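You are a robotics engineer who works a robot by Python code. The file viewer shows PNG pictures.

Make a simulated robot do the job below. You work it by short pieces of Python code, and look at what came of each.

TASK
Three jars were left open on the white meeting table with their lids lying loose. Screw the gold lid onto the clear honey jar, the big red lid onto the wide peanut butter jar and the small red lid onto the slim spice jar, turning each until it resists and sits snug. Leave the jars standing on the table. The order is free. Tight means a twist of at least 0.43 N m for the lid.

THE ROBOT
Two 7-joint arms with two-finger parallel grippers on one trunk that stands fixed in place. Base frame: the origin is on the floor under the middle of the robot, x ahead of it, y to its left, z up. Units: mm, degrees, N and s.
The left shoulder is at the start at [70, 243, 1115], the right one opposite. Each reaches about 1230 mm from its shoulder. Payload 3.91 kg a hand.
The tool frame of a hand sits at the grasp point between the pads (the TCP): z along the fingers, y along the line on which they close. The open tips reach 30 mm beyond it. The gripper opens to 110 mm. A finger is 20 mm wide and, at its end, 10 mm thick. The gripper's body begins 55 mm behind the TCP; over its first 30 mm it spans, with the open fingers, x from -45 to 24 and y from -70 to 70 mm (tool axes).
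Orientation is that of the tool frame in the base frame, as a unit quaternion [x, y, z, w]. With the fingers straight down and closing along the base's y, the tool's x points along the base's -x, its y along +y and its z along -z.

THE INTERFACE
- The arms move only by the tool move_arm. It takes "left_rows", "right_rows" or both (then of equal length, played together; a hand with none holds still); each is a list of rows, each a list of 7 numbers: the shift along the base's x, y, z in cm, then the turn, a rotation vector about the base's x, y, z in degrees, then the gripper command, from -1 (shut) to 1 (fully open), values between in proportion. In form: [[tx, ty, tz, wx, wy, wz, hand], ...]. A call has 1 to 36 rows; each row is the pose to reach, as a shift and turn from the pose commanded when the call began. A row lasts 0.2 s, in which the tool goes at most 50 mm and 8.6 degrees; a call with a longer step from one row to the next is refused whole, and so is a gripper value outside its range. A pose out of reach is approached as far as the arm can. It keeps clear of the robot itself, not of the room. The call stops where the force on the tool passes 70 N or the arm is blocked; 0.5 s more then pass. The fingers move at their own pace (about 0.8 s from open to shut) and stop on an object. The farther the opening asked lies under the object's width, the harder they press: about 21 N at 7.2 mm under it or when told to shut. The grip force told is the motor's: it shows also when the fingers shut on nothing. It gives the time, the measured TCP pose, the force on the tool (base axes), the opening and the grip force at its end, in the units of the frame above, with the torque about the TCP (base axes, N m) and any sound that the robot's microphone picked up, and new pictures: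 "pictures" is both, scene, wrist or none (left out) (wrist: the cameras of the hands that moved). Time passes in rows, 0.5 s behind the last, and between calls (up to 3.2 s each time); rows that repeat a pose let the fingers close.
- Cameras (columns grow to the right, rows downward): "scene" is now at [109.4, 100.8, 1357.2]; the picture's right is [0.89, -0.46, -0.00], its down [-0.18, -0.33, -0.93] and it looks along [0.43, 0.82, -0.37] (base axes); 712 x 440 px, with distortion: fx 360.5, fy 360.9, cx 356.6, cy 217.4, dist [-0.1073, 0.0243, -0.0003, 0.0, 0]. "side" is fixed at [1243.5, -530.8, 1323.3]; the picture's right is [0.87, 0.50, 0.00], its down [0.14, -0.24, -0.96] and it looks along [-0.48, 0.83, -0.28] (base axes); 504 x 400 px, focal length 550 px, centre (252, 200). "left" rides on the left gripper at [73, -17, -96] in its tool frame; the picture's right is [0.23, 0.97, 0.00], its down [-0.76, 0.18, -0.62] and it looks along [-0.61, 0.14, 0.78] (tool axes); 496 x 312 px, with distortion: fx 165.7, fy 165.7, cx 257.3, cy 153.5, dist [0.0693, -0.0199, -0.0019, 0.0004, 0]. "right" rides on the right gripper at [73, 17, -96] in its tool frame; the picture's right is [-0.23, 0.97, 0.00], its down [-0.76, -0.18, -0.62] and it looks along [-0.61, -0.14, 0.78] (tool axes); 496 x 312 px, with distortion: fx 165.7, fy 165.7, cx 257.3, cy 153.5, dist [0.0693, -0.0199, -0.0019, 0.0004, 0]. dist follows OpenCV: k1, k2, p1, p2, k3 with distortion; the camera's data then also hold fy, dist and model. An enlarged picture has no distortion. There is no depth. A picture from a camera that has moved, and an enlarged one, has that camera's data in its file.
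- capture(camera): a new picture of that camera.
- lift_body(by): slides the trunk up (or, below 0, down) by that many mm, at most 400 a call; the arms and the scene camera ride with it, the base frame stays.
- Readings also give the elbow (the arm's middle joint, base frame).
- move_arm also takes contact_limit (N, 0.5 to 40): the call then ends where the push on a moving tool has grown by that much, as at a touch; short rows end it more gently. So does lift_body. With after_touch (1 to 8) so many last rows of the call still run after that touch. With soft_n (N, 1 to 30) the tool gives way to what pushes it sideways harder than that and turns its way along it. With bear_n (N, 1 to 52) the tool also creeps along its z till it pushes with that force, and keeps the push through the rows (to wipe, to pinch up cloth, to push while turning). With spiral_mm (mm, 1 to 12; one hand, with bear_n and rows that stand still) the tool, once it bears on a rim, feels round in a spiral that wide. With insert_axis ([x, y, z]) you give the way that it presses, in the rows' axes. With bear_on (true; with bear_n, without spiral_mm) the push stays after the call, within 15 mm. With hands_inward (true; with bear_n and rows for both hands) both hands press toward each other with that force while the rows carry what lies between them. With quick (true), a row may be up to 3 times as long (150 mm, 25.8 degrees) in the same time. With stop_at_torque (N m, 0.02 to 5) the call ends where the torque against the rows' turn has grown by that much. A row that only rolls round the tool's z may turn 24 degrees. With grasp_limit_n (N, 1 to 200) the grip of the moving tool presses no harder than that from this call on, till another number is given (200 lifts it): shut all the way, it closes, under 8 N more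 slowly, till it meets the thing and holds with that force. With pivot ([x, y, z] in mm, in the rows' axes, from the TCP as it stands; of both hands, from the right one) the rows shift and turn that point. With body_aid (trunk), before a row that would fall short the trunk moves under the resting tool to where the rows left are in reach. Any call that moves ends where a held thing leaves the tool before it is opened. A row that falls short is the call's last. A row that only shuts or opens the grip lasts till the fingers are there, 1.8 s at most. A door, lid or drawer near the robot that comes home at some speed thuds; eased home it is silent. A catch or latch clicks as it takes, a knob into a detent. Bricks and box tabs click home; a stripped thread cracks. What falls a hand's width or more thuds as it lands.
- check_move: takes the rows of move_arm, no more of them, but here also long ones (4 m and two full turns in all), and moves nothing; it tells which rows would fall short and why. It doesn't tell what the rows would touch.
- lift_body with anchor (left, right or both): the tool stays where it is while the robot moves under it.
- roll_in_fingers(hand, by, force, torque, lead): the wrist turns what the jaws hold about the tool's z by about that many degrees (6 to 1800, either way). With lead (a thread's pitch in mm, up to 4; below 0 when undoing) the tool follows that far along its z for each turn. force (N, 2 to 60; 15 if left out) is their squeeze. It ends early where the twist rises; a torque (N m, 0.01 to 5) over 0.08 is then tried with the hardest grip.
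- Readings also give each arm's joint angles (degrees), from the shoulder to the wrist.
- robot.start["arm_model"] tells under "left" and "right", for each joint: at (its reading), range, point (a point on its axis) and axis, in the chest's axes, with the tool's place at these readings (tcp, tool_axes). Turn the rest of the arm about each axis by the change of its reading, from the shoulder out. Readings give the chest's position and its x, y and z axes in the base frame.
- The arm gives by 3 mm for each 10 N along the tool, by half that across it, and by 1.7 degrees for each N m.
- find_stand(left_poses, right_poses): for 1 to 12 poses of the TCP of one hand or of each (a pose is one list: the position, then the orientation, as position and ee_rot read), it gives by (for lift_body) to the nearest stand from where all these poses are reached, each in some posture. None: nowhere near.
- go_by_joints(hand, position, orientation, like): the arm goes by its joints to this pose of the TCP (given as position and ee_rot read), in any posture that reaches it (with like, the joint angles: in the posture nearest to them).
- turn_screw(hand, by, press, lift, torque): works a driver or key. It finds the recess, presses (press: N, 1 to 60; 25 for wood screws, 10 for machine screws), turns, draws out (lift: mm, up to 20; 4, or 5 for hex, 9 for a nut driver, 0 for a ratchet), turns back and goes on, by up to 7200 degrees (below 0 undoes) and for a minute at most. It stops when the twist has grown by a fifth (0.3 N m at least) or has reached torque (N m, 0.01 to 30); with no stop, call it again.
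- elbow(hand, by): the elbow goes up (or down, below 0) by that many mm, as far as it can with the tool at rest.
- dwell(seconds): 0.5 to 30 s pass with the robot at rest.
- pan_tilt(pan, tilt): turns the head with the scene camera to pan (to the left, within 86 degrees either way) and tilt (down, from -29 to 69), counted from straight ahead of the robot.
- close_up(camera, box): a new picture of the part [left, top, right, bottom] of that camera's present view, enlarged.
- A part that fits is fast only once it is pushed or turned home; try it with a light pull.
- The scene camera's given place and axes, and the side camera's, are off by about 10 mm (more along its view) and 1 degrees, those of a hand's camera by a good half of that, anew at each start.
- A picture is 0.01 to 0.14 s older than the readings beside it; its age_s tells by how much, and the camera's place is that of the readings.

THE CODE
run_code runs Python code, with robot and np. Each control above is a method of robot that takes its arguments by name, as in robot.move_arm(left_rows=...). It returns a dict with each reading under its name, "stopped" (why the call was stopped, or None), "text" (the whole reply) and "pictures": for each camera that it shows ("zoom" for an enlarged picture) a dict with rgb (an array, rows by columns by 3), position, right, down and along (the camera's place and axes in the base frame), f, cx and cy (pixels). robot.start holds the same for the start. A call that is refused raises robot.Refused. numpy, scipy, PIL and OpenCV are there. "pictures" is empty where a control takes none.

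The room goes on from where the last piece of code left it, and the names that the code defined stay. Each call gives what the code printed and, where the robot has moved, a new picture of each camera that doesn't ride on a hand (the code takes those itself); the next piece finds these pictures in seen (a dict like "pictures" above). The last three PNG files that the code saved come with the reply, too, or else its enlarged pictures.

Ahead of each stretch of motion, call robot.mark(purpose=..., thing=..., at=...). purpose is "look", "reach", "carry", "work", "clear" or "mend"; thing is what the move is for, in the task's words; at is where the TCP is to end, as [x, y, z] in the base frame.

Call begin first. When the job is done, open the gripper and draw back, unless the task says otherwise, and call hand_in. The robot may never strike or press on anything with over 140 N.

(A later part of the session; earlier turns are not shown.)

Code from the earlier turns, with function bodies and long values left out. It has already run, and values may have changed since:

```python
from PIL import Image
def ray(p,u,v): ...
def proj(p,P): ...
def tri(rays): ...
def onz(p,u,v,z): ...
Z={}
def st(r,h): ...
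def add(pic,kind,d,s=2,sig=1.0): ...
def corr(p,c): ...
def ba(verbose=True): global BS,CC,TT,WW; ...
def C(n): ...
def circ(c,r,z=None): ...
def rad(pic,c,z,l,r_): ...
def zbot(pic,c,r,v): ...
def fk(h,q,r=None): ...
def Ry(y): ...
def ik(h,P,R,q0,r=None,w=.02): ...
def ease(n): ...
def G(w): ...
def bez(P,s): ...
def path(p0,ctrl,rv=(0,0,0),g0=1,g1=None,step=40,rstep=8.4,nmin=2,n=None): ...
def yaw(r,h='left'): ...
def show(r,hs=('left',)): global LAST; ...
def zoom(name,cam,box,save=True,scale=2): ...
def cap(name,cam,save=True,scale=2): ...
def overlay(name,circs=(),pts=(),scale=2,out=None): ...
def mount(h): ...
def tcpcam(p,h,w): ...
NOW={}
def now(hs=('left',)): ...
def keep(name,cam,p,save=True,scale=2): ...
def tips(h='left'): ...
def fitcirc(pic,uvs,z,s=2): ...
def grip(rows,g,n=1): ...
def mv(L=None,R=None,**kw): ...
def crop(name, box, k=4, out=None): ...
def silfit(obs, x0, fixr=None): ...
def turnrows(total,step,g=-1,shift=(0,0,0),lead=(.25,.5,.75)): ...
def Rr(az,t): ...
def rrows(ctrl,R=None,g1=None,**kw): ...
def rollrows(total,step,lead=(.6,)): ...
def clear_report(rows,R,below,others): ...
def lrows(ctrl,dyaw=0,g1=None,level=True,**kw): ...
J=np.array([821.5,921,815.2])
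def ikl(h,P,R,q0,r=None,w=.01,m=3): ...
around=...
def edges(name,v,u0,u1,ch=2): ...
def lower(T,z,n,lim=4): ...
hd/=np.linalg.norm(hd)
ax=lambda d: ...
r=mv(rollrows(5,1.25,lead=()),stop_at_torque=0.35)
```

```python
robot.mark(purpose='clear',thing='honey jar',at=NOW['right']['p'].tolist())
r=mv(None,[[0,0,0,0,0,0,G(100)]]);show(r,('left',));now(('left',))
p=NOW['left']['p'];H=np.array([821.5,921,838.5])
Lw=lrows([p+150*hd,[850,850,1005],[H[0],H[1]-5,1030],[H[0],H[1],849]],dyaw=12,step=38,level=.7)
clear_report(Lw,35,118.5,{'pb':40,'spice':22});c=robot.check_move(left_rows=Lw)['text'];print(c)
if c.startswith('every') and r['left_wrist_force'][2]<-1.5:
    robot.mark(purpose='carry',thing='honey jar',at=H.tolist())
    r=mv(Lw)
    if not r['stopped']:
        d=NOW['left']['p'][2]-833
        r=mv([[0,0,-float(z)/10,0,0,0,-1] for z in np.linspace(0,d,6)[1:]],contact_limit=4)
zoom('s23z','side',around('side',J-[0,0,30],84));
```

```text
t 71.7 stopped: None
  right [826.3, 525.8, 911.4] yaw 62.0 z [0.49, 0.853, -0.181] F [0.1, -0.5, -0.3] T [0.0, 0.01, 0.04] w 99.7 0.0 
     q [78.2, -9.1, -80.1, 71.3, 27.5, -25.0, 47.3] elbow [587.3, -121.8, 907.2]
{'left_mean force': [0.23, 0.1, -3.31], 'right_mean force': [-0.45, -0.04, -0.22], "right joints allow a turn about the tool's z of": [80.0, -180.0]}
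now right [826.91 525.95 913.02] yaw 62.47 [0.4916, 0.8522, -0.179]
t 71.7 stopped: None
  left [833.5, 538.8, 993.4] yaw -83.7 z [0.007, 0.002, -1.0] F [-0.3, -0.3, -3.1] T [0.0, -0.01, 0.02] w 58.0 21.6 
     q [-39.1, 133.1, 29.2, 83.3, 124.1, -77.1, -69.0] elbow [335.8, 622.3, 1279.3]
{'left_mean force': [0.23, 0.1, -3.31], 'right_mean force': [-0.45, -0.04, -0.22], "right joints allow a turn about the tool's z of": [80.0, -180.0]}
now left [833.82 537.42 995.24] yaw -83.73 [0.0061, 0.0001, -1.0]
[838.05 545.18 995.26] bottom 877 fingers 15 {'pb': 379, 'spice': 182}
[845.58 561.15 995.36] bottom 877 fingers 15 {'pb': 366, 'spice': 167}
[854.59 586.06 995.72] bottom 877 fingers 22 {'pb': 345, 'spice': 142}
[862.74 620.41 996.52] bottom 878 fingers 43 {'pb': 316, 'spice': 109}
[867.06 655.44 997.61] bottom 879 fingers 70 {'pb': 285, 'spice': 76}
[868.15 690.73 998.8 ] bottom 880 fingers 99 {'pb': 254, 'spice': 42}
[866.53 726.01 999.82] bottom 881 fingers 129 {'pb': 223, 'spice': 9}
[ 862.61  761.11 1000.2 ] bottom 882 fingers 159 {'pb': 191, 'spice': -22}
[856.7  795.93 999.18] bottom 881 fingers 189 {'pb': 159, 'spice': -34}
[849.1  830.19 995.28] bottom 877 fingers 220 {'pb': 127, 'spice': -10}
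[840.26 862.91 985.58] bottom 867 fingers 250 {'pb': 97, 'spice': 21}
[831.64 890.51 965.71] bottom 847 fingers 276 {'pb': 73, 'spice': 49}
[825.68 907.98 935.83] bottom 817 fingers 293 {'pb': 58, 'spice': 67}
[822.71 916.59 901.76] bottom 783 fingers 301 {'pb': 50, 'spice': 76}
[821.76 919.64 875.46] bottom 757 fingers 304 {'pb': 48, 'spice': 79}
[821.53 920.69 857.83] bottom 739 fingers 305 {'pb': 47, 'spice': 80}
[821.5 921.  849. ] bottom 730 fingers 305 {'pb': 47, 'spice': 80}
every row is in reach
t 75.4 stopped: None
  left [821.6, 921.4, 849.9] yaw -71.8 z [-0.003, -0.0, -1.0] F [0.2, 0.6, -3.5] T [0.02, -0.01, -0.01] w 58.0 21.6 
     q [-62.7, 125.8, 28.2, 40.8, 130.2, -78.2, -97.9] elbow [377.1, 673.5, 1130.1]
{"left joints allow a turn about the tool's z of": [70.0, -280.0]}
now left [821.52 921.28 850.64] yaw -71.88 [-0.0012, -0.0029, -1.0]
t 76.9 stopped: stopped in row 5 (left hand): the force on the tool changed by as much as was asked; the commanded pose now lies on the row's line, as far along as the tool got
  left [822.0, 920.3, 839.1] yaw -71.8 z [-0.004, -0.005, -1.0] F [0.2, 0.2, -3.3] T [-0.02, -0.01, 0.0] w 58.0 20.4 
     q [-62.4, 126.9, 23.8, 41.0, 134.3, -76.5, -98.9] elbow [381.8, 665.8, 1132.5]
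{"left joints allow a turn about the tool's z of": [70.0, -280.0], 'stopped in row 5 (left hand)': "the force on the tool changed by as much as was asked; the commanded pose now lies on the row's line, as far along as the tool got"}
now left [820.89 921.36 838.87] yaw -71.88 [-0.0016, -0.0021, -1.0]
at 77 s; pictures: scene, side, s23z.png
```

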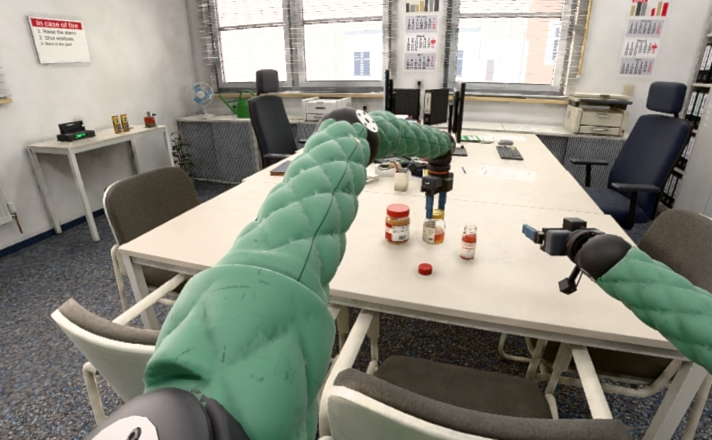

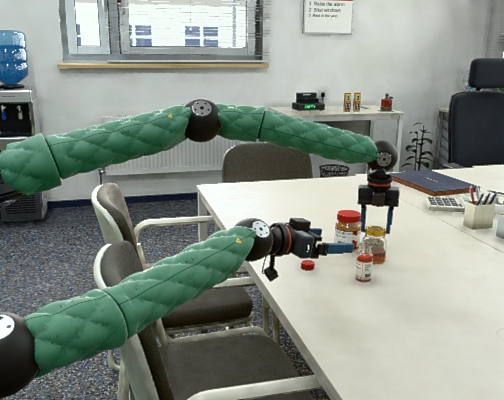

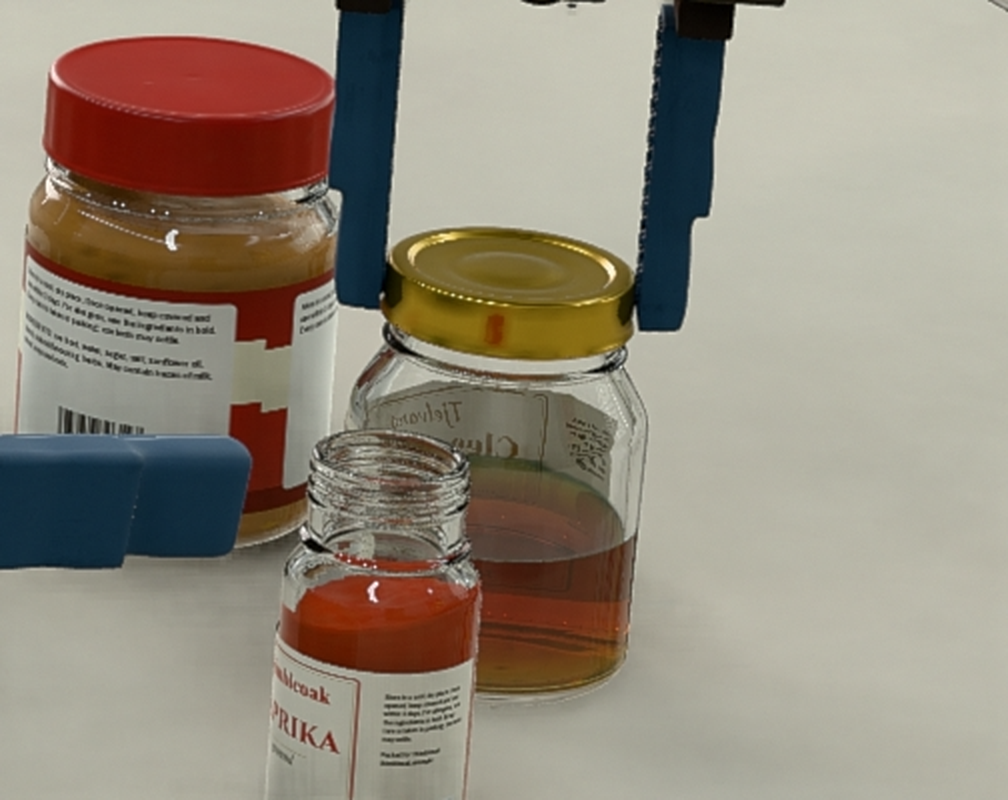

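```python
p=NOW['left']['p']
robot.mark(purpose='clear',thing='gold lid',at=(p+[0,0,30]).tolist())
r=mv([[0,0,0,0,0,0,G(72)]])
p=NOW['left']['p'];Ls=WW['small']
Lw=lrows([p+[0,0,105],[Ls[0]+20,Ls[1]+20,900],[Ls[0],Ls[1],850],[Ls[0],Ls[1],790]],dyaw=158,level=.5)
for x in Lw[:10]:
    q=p+np.array(x[:3])*10;print(q,round(q[2]-30),[round(float(np.linalg.norm(q[:2]-WW[n][:2]))) for n in('pb','honey','spice')])
c=robot.check_move(left_rows=Lw)['text'];print(c)
if c.startswith('every'):
    robot.mark(purpose='reach',thing='small red lid',at=[677.8,779.1,752])
    r=mv(Lw)
    zoom('l24z','left',[175,60,335,161],save=False);overlay('l24z',[circ(Ls,19.1,736),circ(Ls,19.3,720)],[Ls]+tips())
    zoom('c24z','scene',around('scene',Ls+[0,0,30],118),save=False);overlay('c24z',[circ(Ls,19.1,736)],[Ls]+tips())
```

```text
t 77.4 stopped: None
  left [821.5, 921.4, 839.0] yaw -71.9 z [-0.002, -0.006, -1.0] F [0.6, -0.5, -0.2] T [-0.01, -0.02, -0.02] w 72.0 0.0 
     q [-62.8, 127.0, 24.1, 40.5, 134.5, -76.7, -99.2] elbow [384.0, 663.8, 1126.8]
{'left_mean force': [-0.29, -0.22, -0.57], 'right_mean force': [0.12, -0.16, -0.24], "left joints allow a turn about the tool's z of": [70.0, -280.0]}
now left [821.31 921.39 838.48] yaw -71.95 [-0.0026, -0.0044, -1.0]
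[821.24 921.32 842.37] 812 [122, 1, 138]
[820.68 920.77 850.1 ] 820 [121, 2, 137]
[818.62 918.73 861.38] 831 [121, 5, 135]
[813.32 913.49 874.96] 845 [119, 12, 131]
[805.33 905.57 885.62] 856 [118, 23, 125]
[795.58 895.91 892.84] 863 [118, 37, 119]
[784.94 885.38 896.99] 867 [119, 52, 113]
[773.97 874.51 898.66] 869 [123, 68, 110]
[762.93 863.58 898.33] 868 [128, 83, 108]
[751.98 852.73 896.33] 866 [135, 98, 109]
every row is in reach
t 82.2 stopped: None
  left [678.1, 780.2, 789.2] yaw 86.2 z [-0.004, -0.001, -1.0] F [-0.8, -0.4, 0.6] T [-0.02, -0.01, 0.02] w 72.0 0.1 
     q [-30.6, 129.2, -11.8, 87.8, 135.7, -51.8, 74.8] elbow [272.9, 666.1, 1275.9]
{"left joints allow a turn about the tool's z of": [260.0, -110.0]}
now left [677.06 780.43 789.44] yaw 86.13 [-0.0069, -0.0006, -1.0]
at 82 s; pictures: scene, side, l24z.png, c24z.png
```

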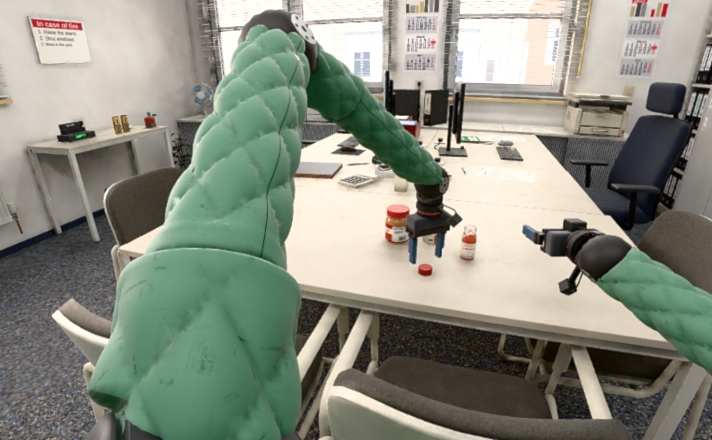

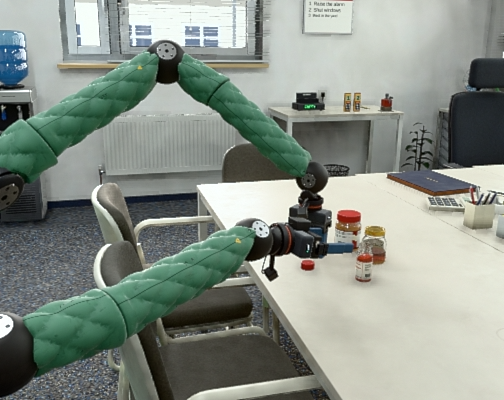

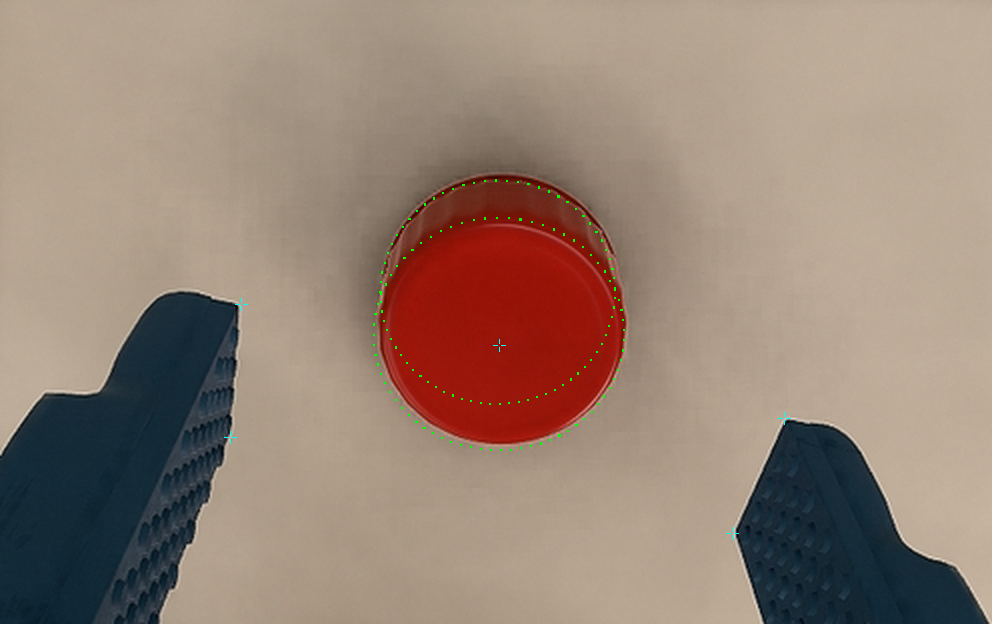

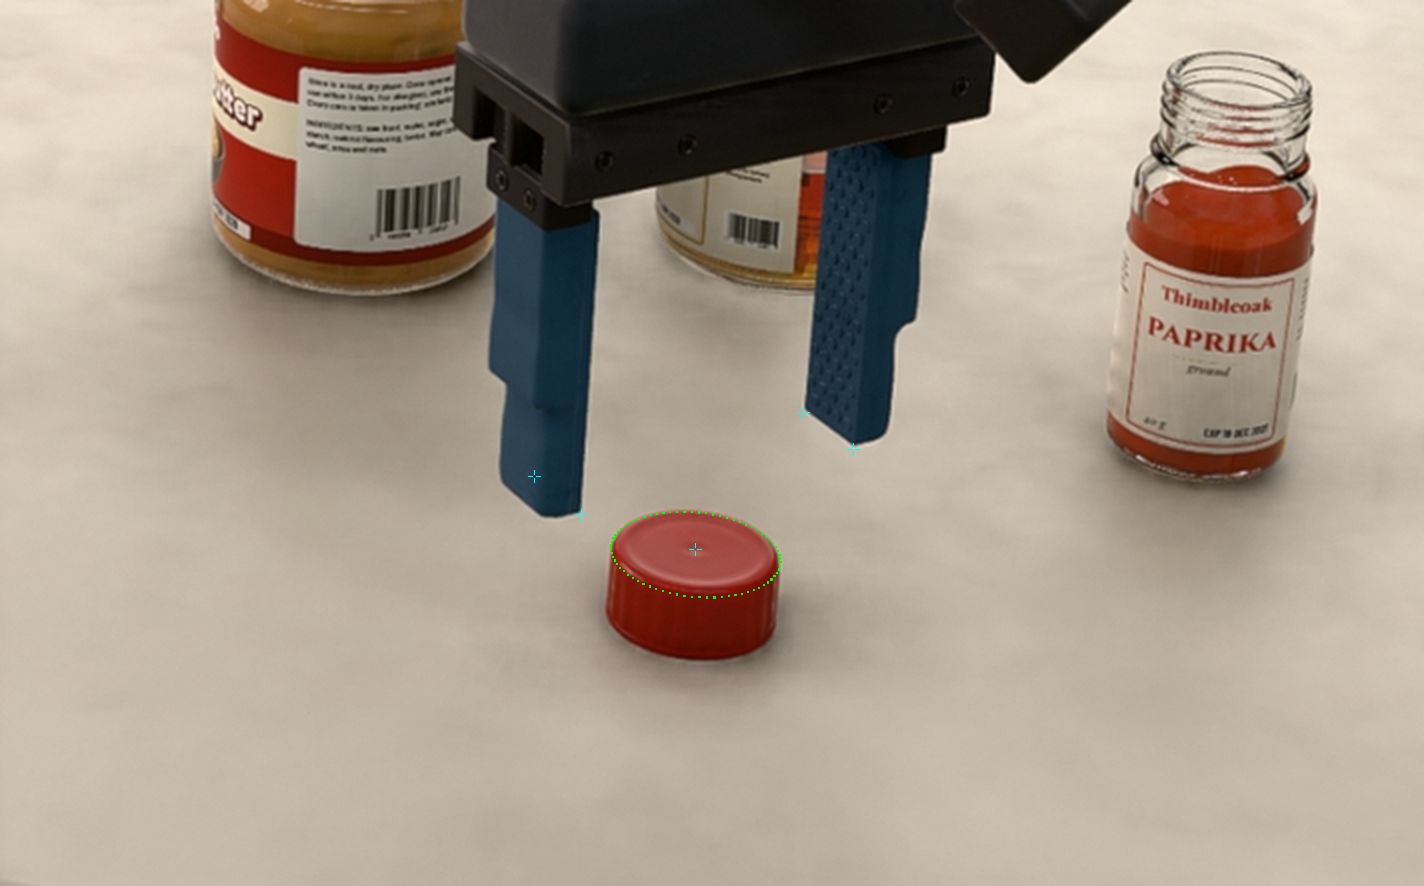

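```python
a=fitcirc('l24z',[(379,325),(626,325),(503,444),(414,409),(592,408)],736);print(a)
T=a[0][:2]
assert np.linalg.norm(T-Ls[:2])<3
robot.mark(purpose='reach',thing='small red lid',at=[float(T[0]),float(T[1]),752.5])
r=mv(grip(lrows([[T[0],T[1],775],[T[0],T[1],752.8]],step=18,g1=G(56),level=.7),-1))
zoom('l25z','left',[170,60,340,167],save=False);overlay('l25z',[circ(NOW['left']['p'],19.1,736),circ(NOW['left']['p'],19.3,720.3)],tips())
zoom('c25z','scene',around('scene',Ls+[0,0,30],118),save=False);overlay('c25z',[circ(NOW['left']['p'],19.1,736)],tips())
```

```text
(array([677.36, 778.16,  18.78]), array([ 0.03, -0.02,  0.02, -0.05,  0.02]))
t 84.3 stopped: None
  left [676.9, 777.3, 754.1] yaw 86.4 z [-0.0, -0.003, -1.0] F [-0.2, 0.6, 0.6] T [-0.02, -0.05, -0.01] w 37.8 21.0 
     q [-33.8, 128.0, -10.4, 87.8, 134.5, -49.3, 75.7] elbow [282.5, 675.4, 1257.6]
{"left joints allow a turn about the tool's z of": [260.0, -110.0]}
now left [676.19 778.77 753.76] yaw 86.25 [0.0013, -0.0031, -1.0]
at 84 s; pictures: scene, side, l25z.png, c25z.png
```

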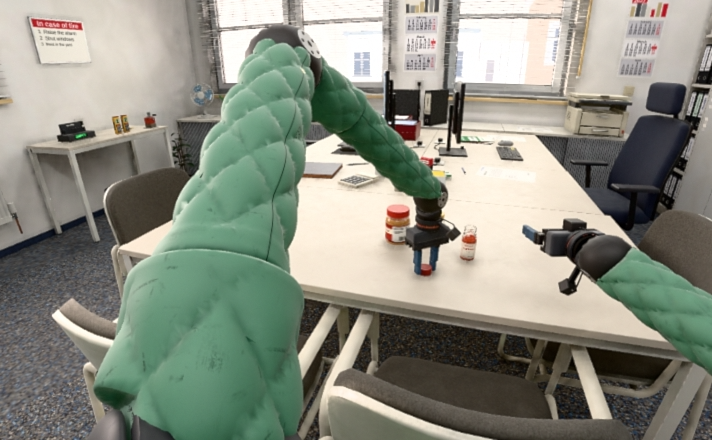

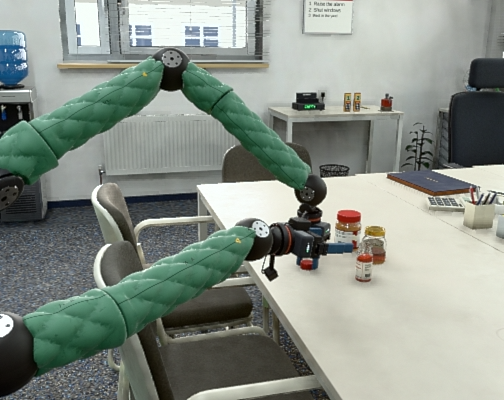

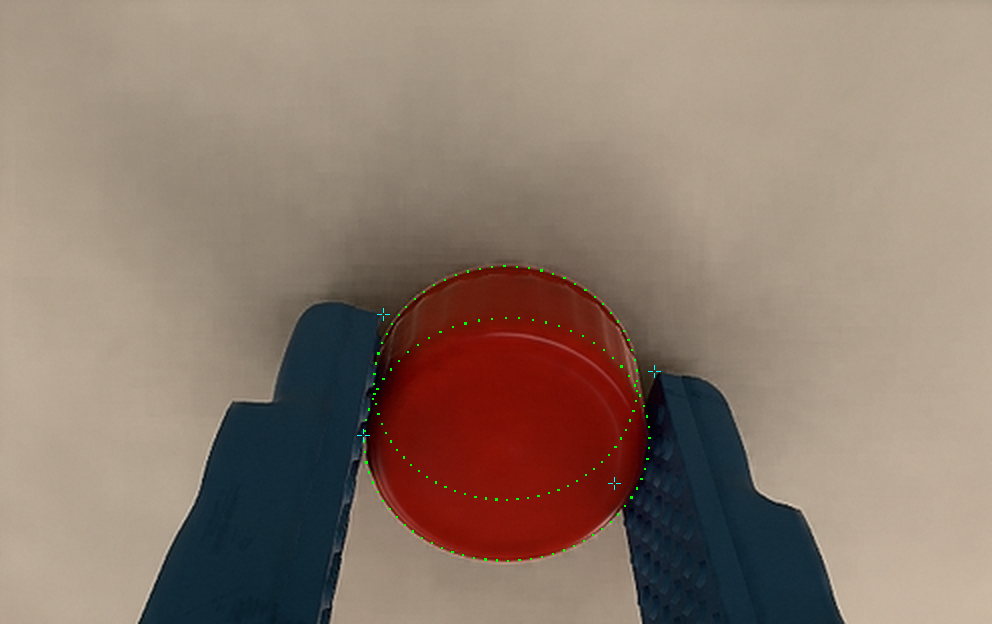

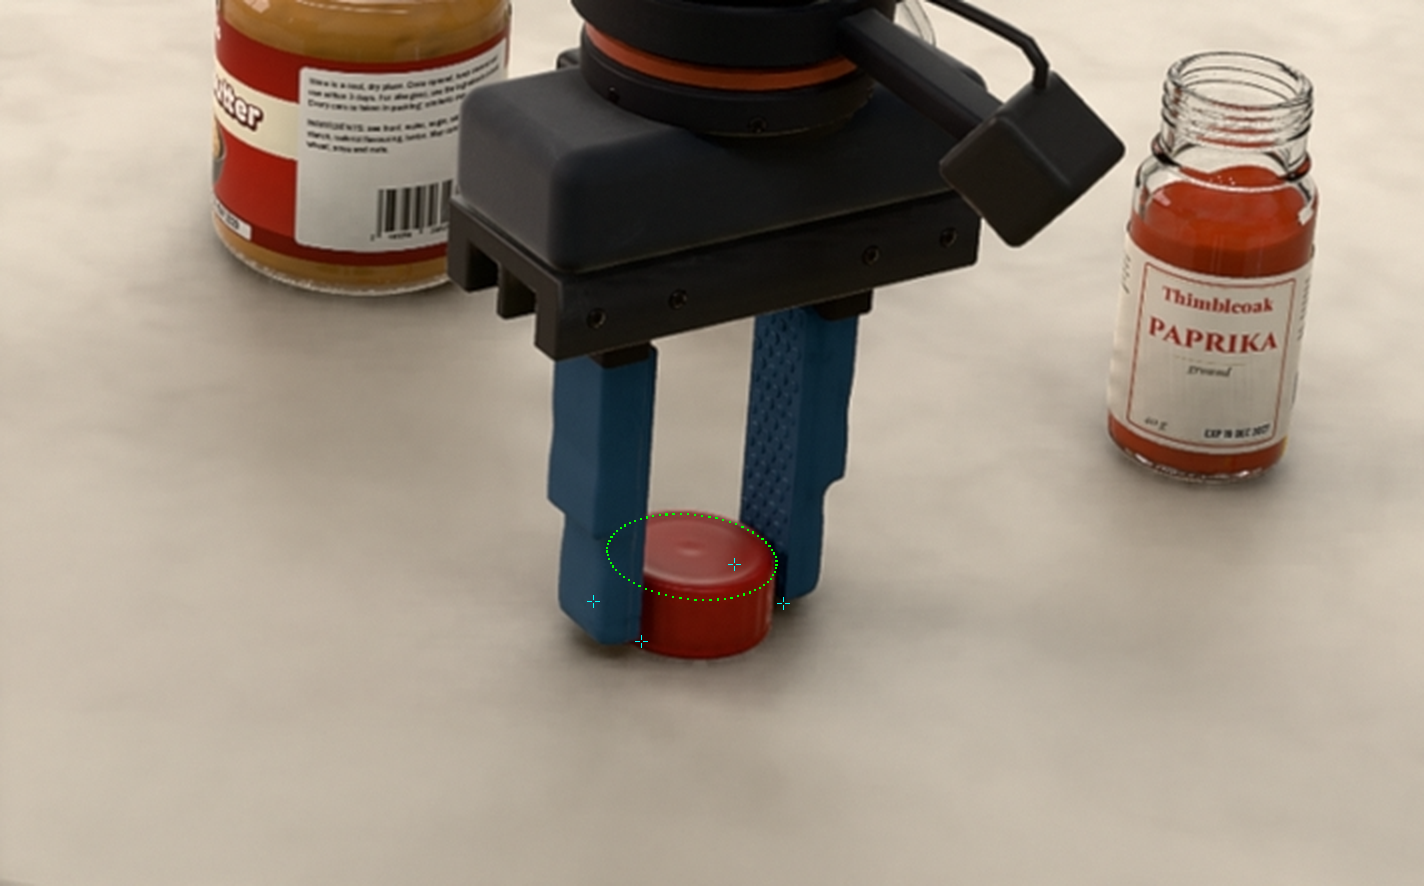

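```python
p=NOW['left']['p'];J=np.array([836.8,784.4,818.4])
Lw=lrows([p+[0,0,125],[735,781,895],[J[0],J[1],895],[J[0],J[1],860]],dyaw=74,step=32,level=.5)
for x in Lw:
    q=p+np.array(x[:3])*10;print(q,round(q[2]-33.5),[round(float(np.linalg.norm(q[:2]-WW[n][:2]))) for n in('pb','honey','spice')])
c=robot.check_move(left_rows=Lw+[Lw[-1][:2]+[Lw[-1][2]-3]+Lw[-1][3:]])['text'];print(c)
if c.startswith('every'):
    robot.mark(purpose='carry',thing='small red lid',at=[836.8,784.4,841])
    r=mv(Lw)
    s=NOW['left'];lc=s['p']+s['R']@[0,0,16.5]
    zoom('s26z','side',around('side',J,84),save=False);zoom('c26z','scene',around('scene',J,118),save=False)
    crop('s26z',[360,220,660,540],6);crop('c26z',[540,260,840,580],6)
    zoom('l26z','left',[170,50,340,157],save=False);overlay('l26z',[circ(J,16),circ(J,21.5,788),circ(J,21.5,724)],tips()+[lc])
```

```text
[676.26 778.77 760.91] 727 [208, 204, 161]
[676.91 778.79 775.2 ] 742 [208, 204, 160]
[679.45 778.89 796.5 ] 763 [207, 202, 157]
[686.9  779.16 824.09] 791 [206, 197, 150]
[700.82 779.67 848.96] 815 [204, 187, 136]
[721.89 780.43 868.11] 835 [202, 174, 115]
[747.9  781.35 879.77] 846 [204, 159, 89]
[776.04 782.33 884.58] 851 [209, 147, 61]
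[804.54 783.31 883.11] 850 [218, 140, 32]
[824.85 784.   876.52] 843 [227, 139, 12]
[835.14 784.34 866.89] 833 [231, 139, 2]
[836.8 784.4 860. ] 826 [232, 139, 0]
every row is in reach
t 87.2 stopped: None
  left [839.2, 781.8, 859.7] yaw 160.5 z [0.006, -0.001, -1.0] F [0.0, -0.4, -0.3] T [-0.02, 0.01, 0.02] w 37.8 20.8 
     q [-49.0, 131.9, 12.1, 62.5, 137.0, -67.8, 146.8] elbow [369.7, 640.3, 1219.8]
{"left joints allow a turn about the tool's z of": [320.0, -30.0]}
now left [838.63 782.45 860.07] yaw 160.34 [0.0056, -0.002, -1.0]
at 87 s; pictures: scene, side, s26z_c.png, c26z_c.png, l26z.png
```

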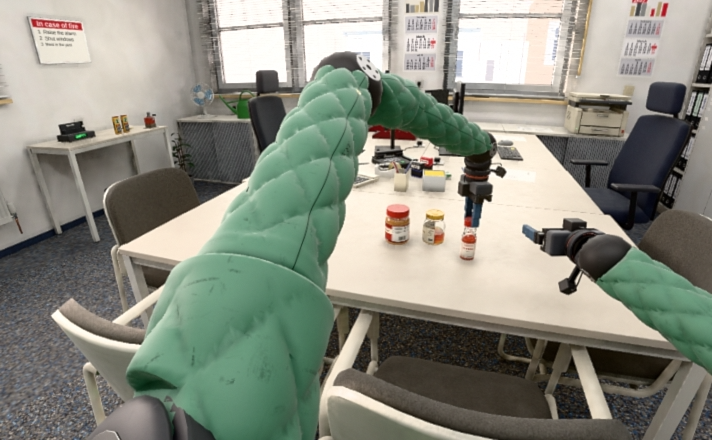

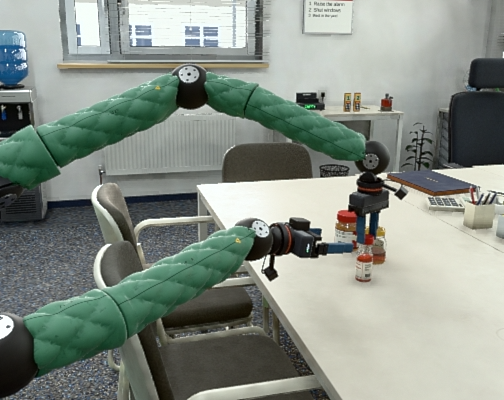

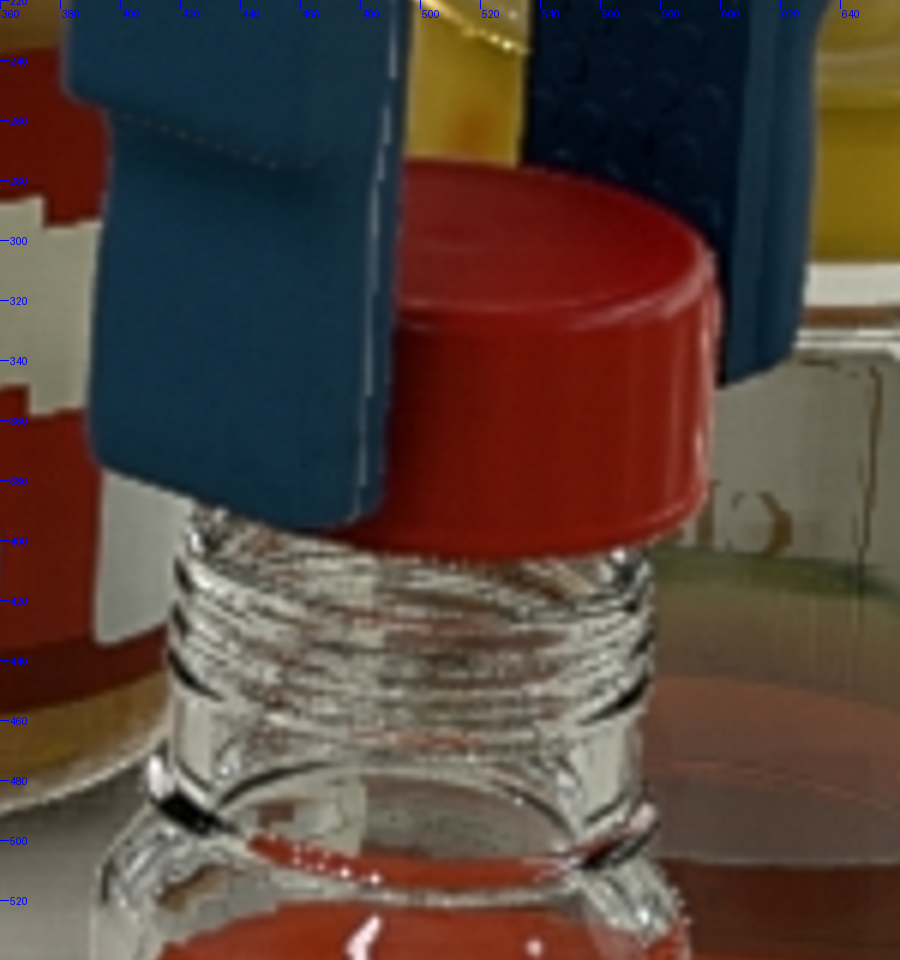

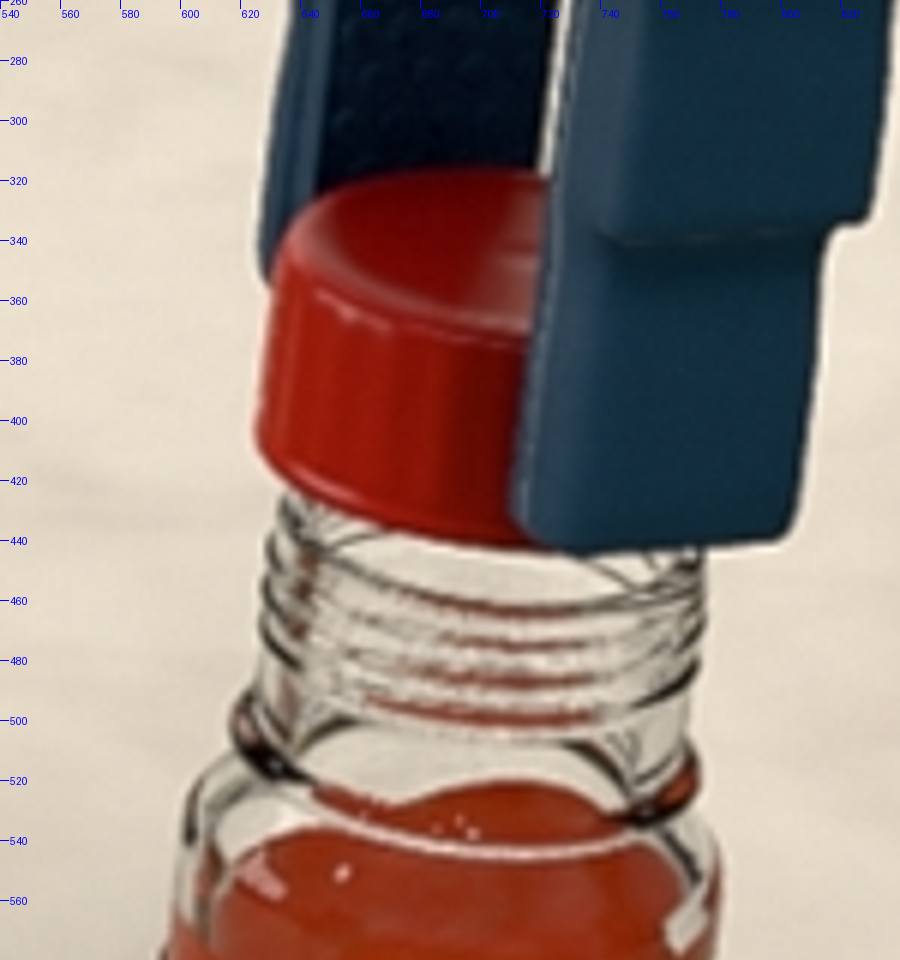

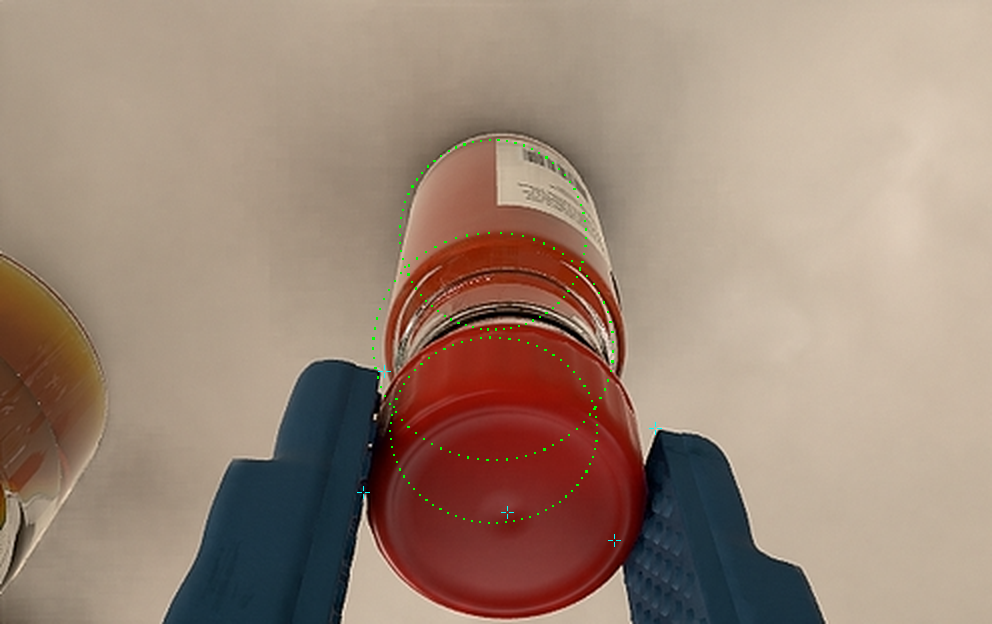

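```python
print('r',silfit([('c24z',edges('c24z',590,595,620),590,-1,0),('c24z',edges('c24z',605,765,790),605,1,0),('s_lids',edges('s_lids',395,370,395),395,-1,0),('s_lids',edges('s_lids',400,535,560),400,1,0)],Ls))
o=[('s26z',597,360,1,0),('c26z',edges('c26z',385,615,640),385,-1,0)]
print(o,silfit(o,J,{0:19.0}))
o=[('s26z',416,436,-1,0),('s26z',578,440,1,0),('s26z',408,478,-1,1),('s26z',579,494,1,1),('c26z',626,460,-1,0),('c26z',775,466,1,0),('c26z',616,501,-1,1),('c26z',773,519,1,1)]
print(silfit(o,J))
s=NOW['left'];overlay('l26z',[circ(s['p'],21.5,788),circ(s['p'],21.5,724),circ(s['p'],18.1,801.5)])
```

```text
r (array([677.29, 779.44,  18.92]), array([ 0.26, -0.27, -0.27,  0.26]))
[('s26z', 597, 360, 1, 0), ('c26z', np.float64(627.4236262812973), 385, -1, 0)] (array([837.55, 785.13,  19.  ]), array([-0., -0.,  0.]))
(array([836.59, 784.42,  17.28,  18.41]), array([-0.05,  0.08, -0.03,  0.  ,  0.09, -0.03, -0.01, -0.05]))
at 87 s; pictures: l26z.png
```

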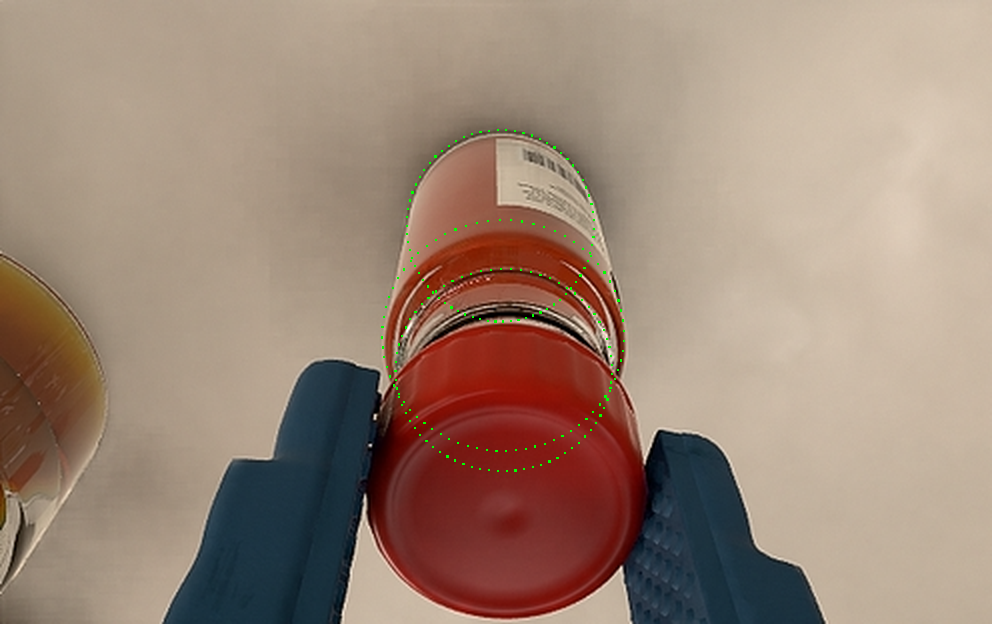

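```python
rows=[[-.07,.02,-z/10,0,0,0,-1] for z in (3,5.5,7.5,9.5,11.5,14,16.5,19,21,23,25)]
r=mv(rows,contact_limit=3.5)
zoom('s27z','side',around('side',J-[0,0,25],84));zoom('c27z','scene',around('scene',J-[0,0,15],118));
```

```text
t 89.5 stopped: stopped in row 9 (left hand): the force on the tool changed by as much as was asked; the commanded pose now lies on the row's line, as far along as the tool got
  left [839.5, 782.4, 842.9] yaw 160.4 z [0.006, -0.001, -1.0] F [-0.1, -0.2, 1.8] T [0.09, 0.0, 0.04] w 37.8 20.8 
     q [-50.1, 131.7, 12.3, 62.9, 136.7, -66.5, 147.1] elbow [372.9, 642.4, 1212.8]
{"left joints allow a turn about the tool's z of": [320.0, -30.0], 'stopped in row 9 (left hand)': "the force on the tool changed by as much as was asked; the commanded pose now lies on the row's line, as far along as the tool got"}
now left [837.47 782.54 844.11] yaw 160.39 [0.004, 0.0006, -1.0]
at 90 s; pictures: scene, side, s27z.png, c27z.png
```

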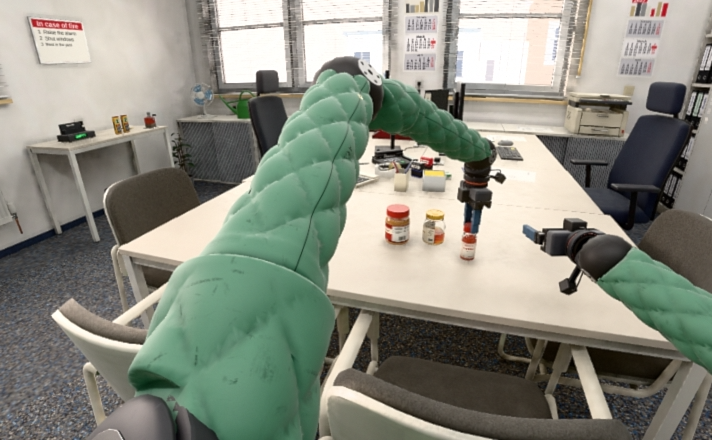

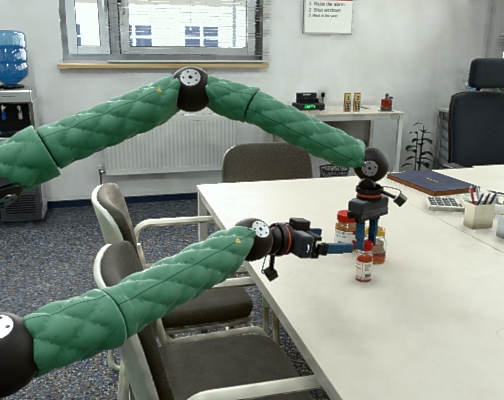

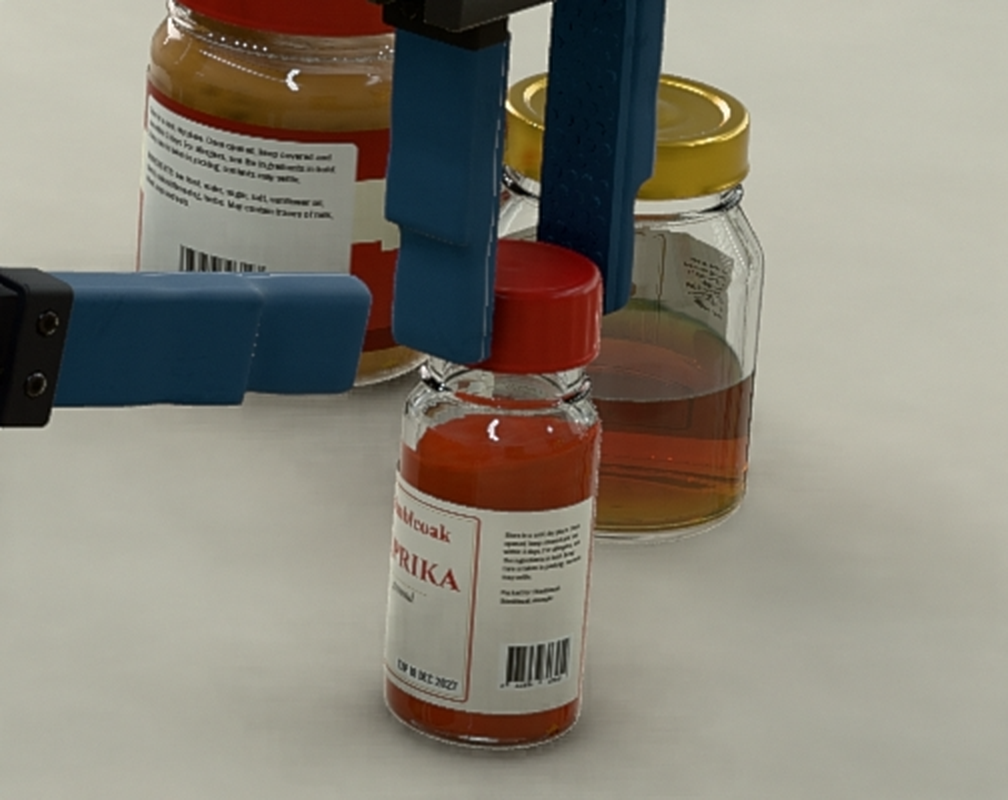

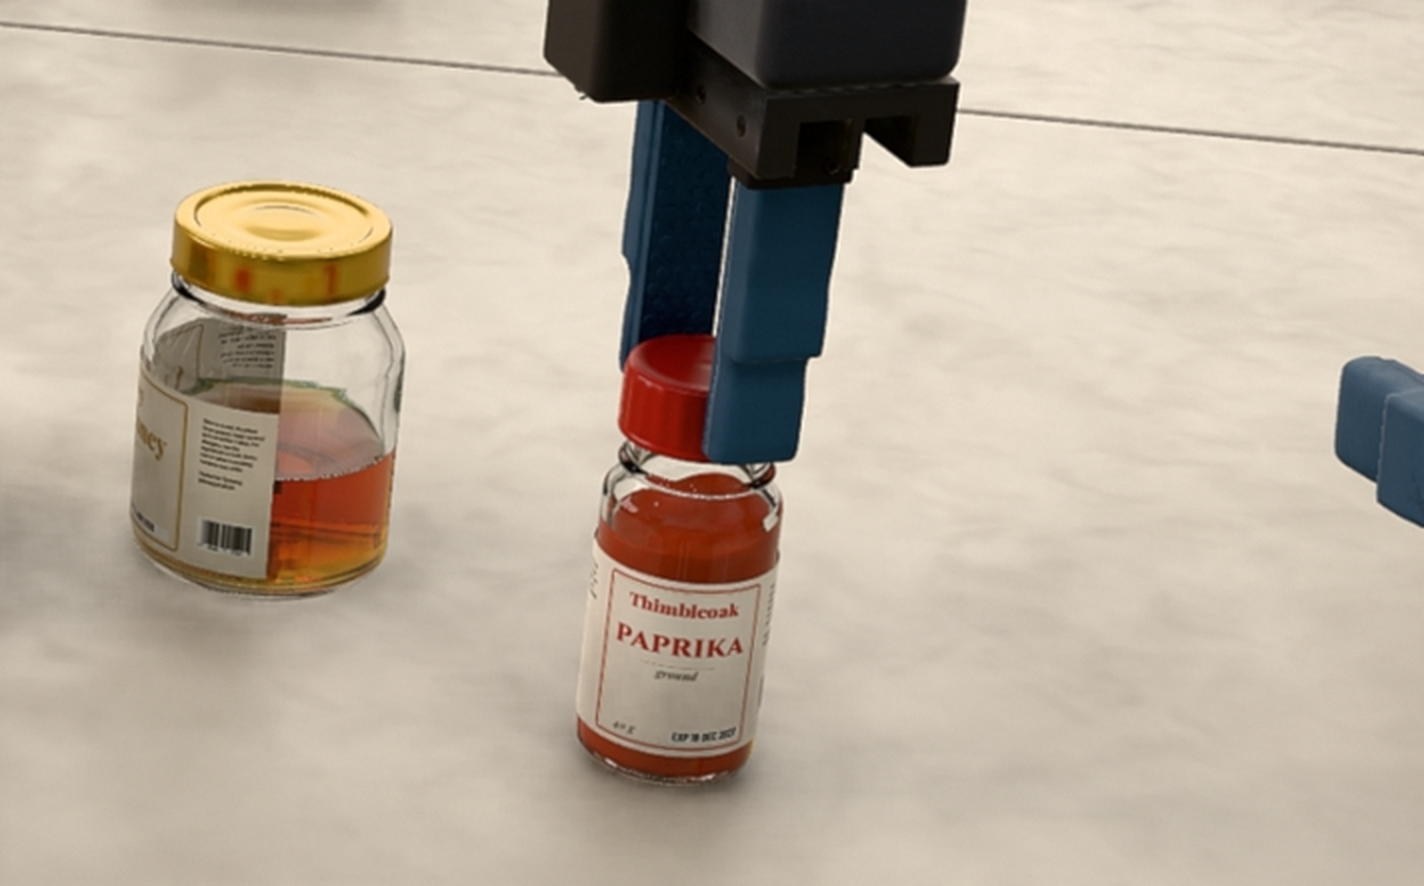

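```python
robot.mark(purpose='work',thing='small red lid',at=[837.5,782.5,840])
rows=turnrows(-250,20)
for x in rows: k=-x[5]/250;x[0]=-.1*k;x[1]=.05*k
r=mv(rows,bear_n=11,stop_at_torque=0.08)
zoom('s28z','side',around('side',J-[0,0,25],84));zoom('c28z','scene',around('scene',J-[0,0,15],118));
```

```text
t 94.2 stopped: None
  left [838.1, 783.0, 840.5] yaw -89.4 z [0.006, 0.0, -1.0] F [2.0, 0.0, 9.4] T [0.05, -0.07, 0.05] w 37.8 21.0 
     q [-61.2, 120.0, 44.1, 62.6, 111.9, -78.2, -94.6] elbow [343.5, 701.2, 1120.2]
{"left joints allow a turn about the tool's z of": [70.0, -280.0]}
now left [838.24 781.41 839.69] yaw -89.58 [0.0068, -0.0023, -1.0]
at 94 s; pictures: scene, side, s28z.png, c28z.png
```

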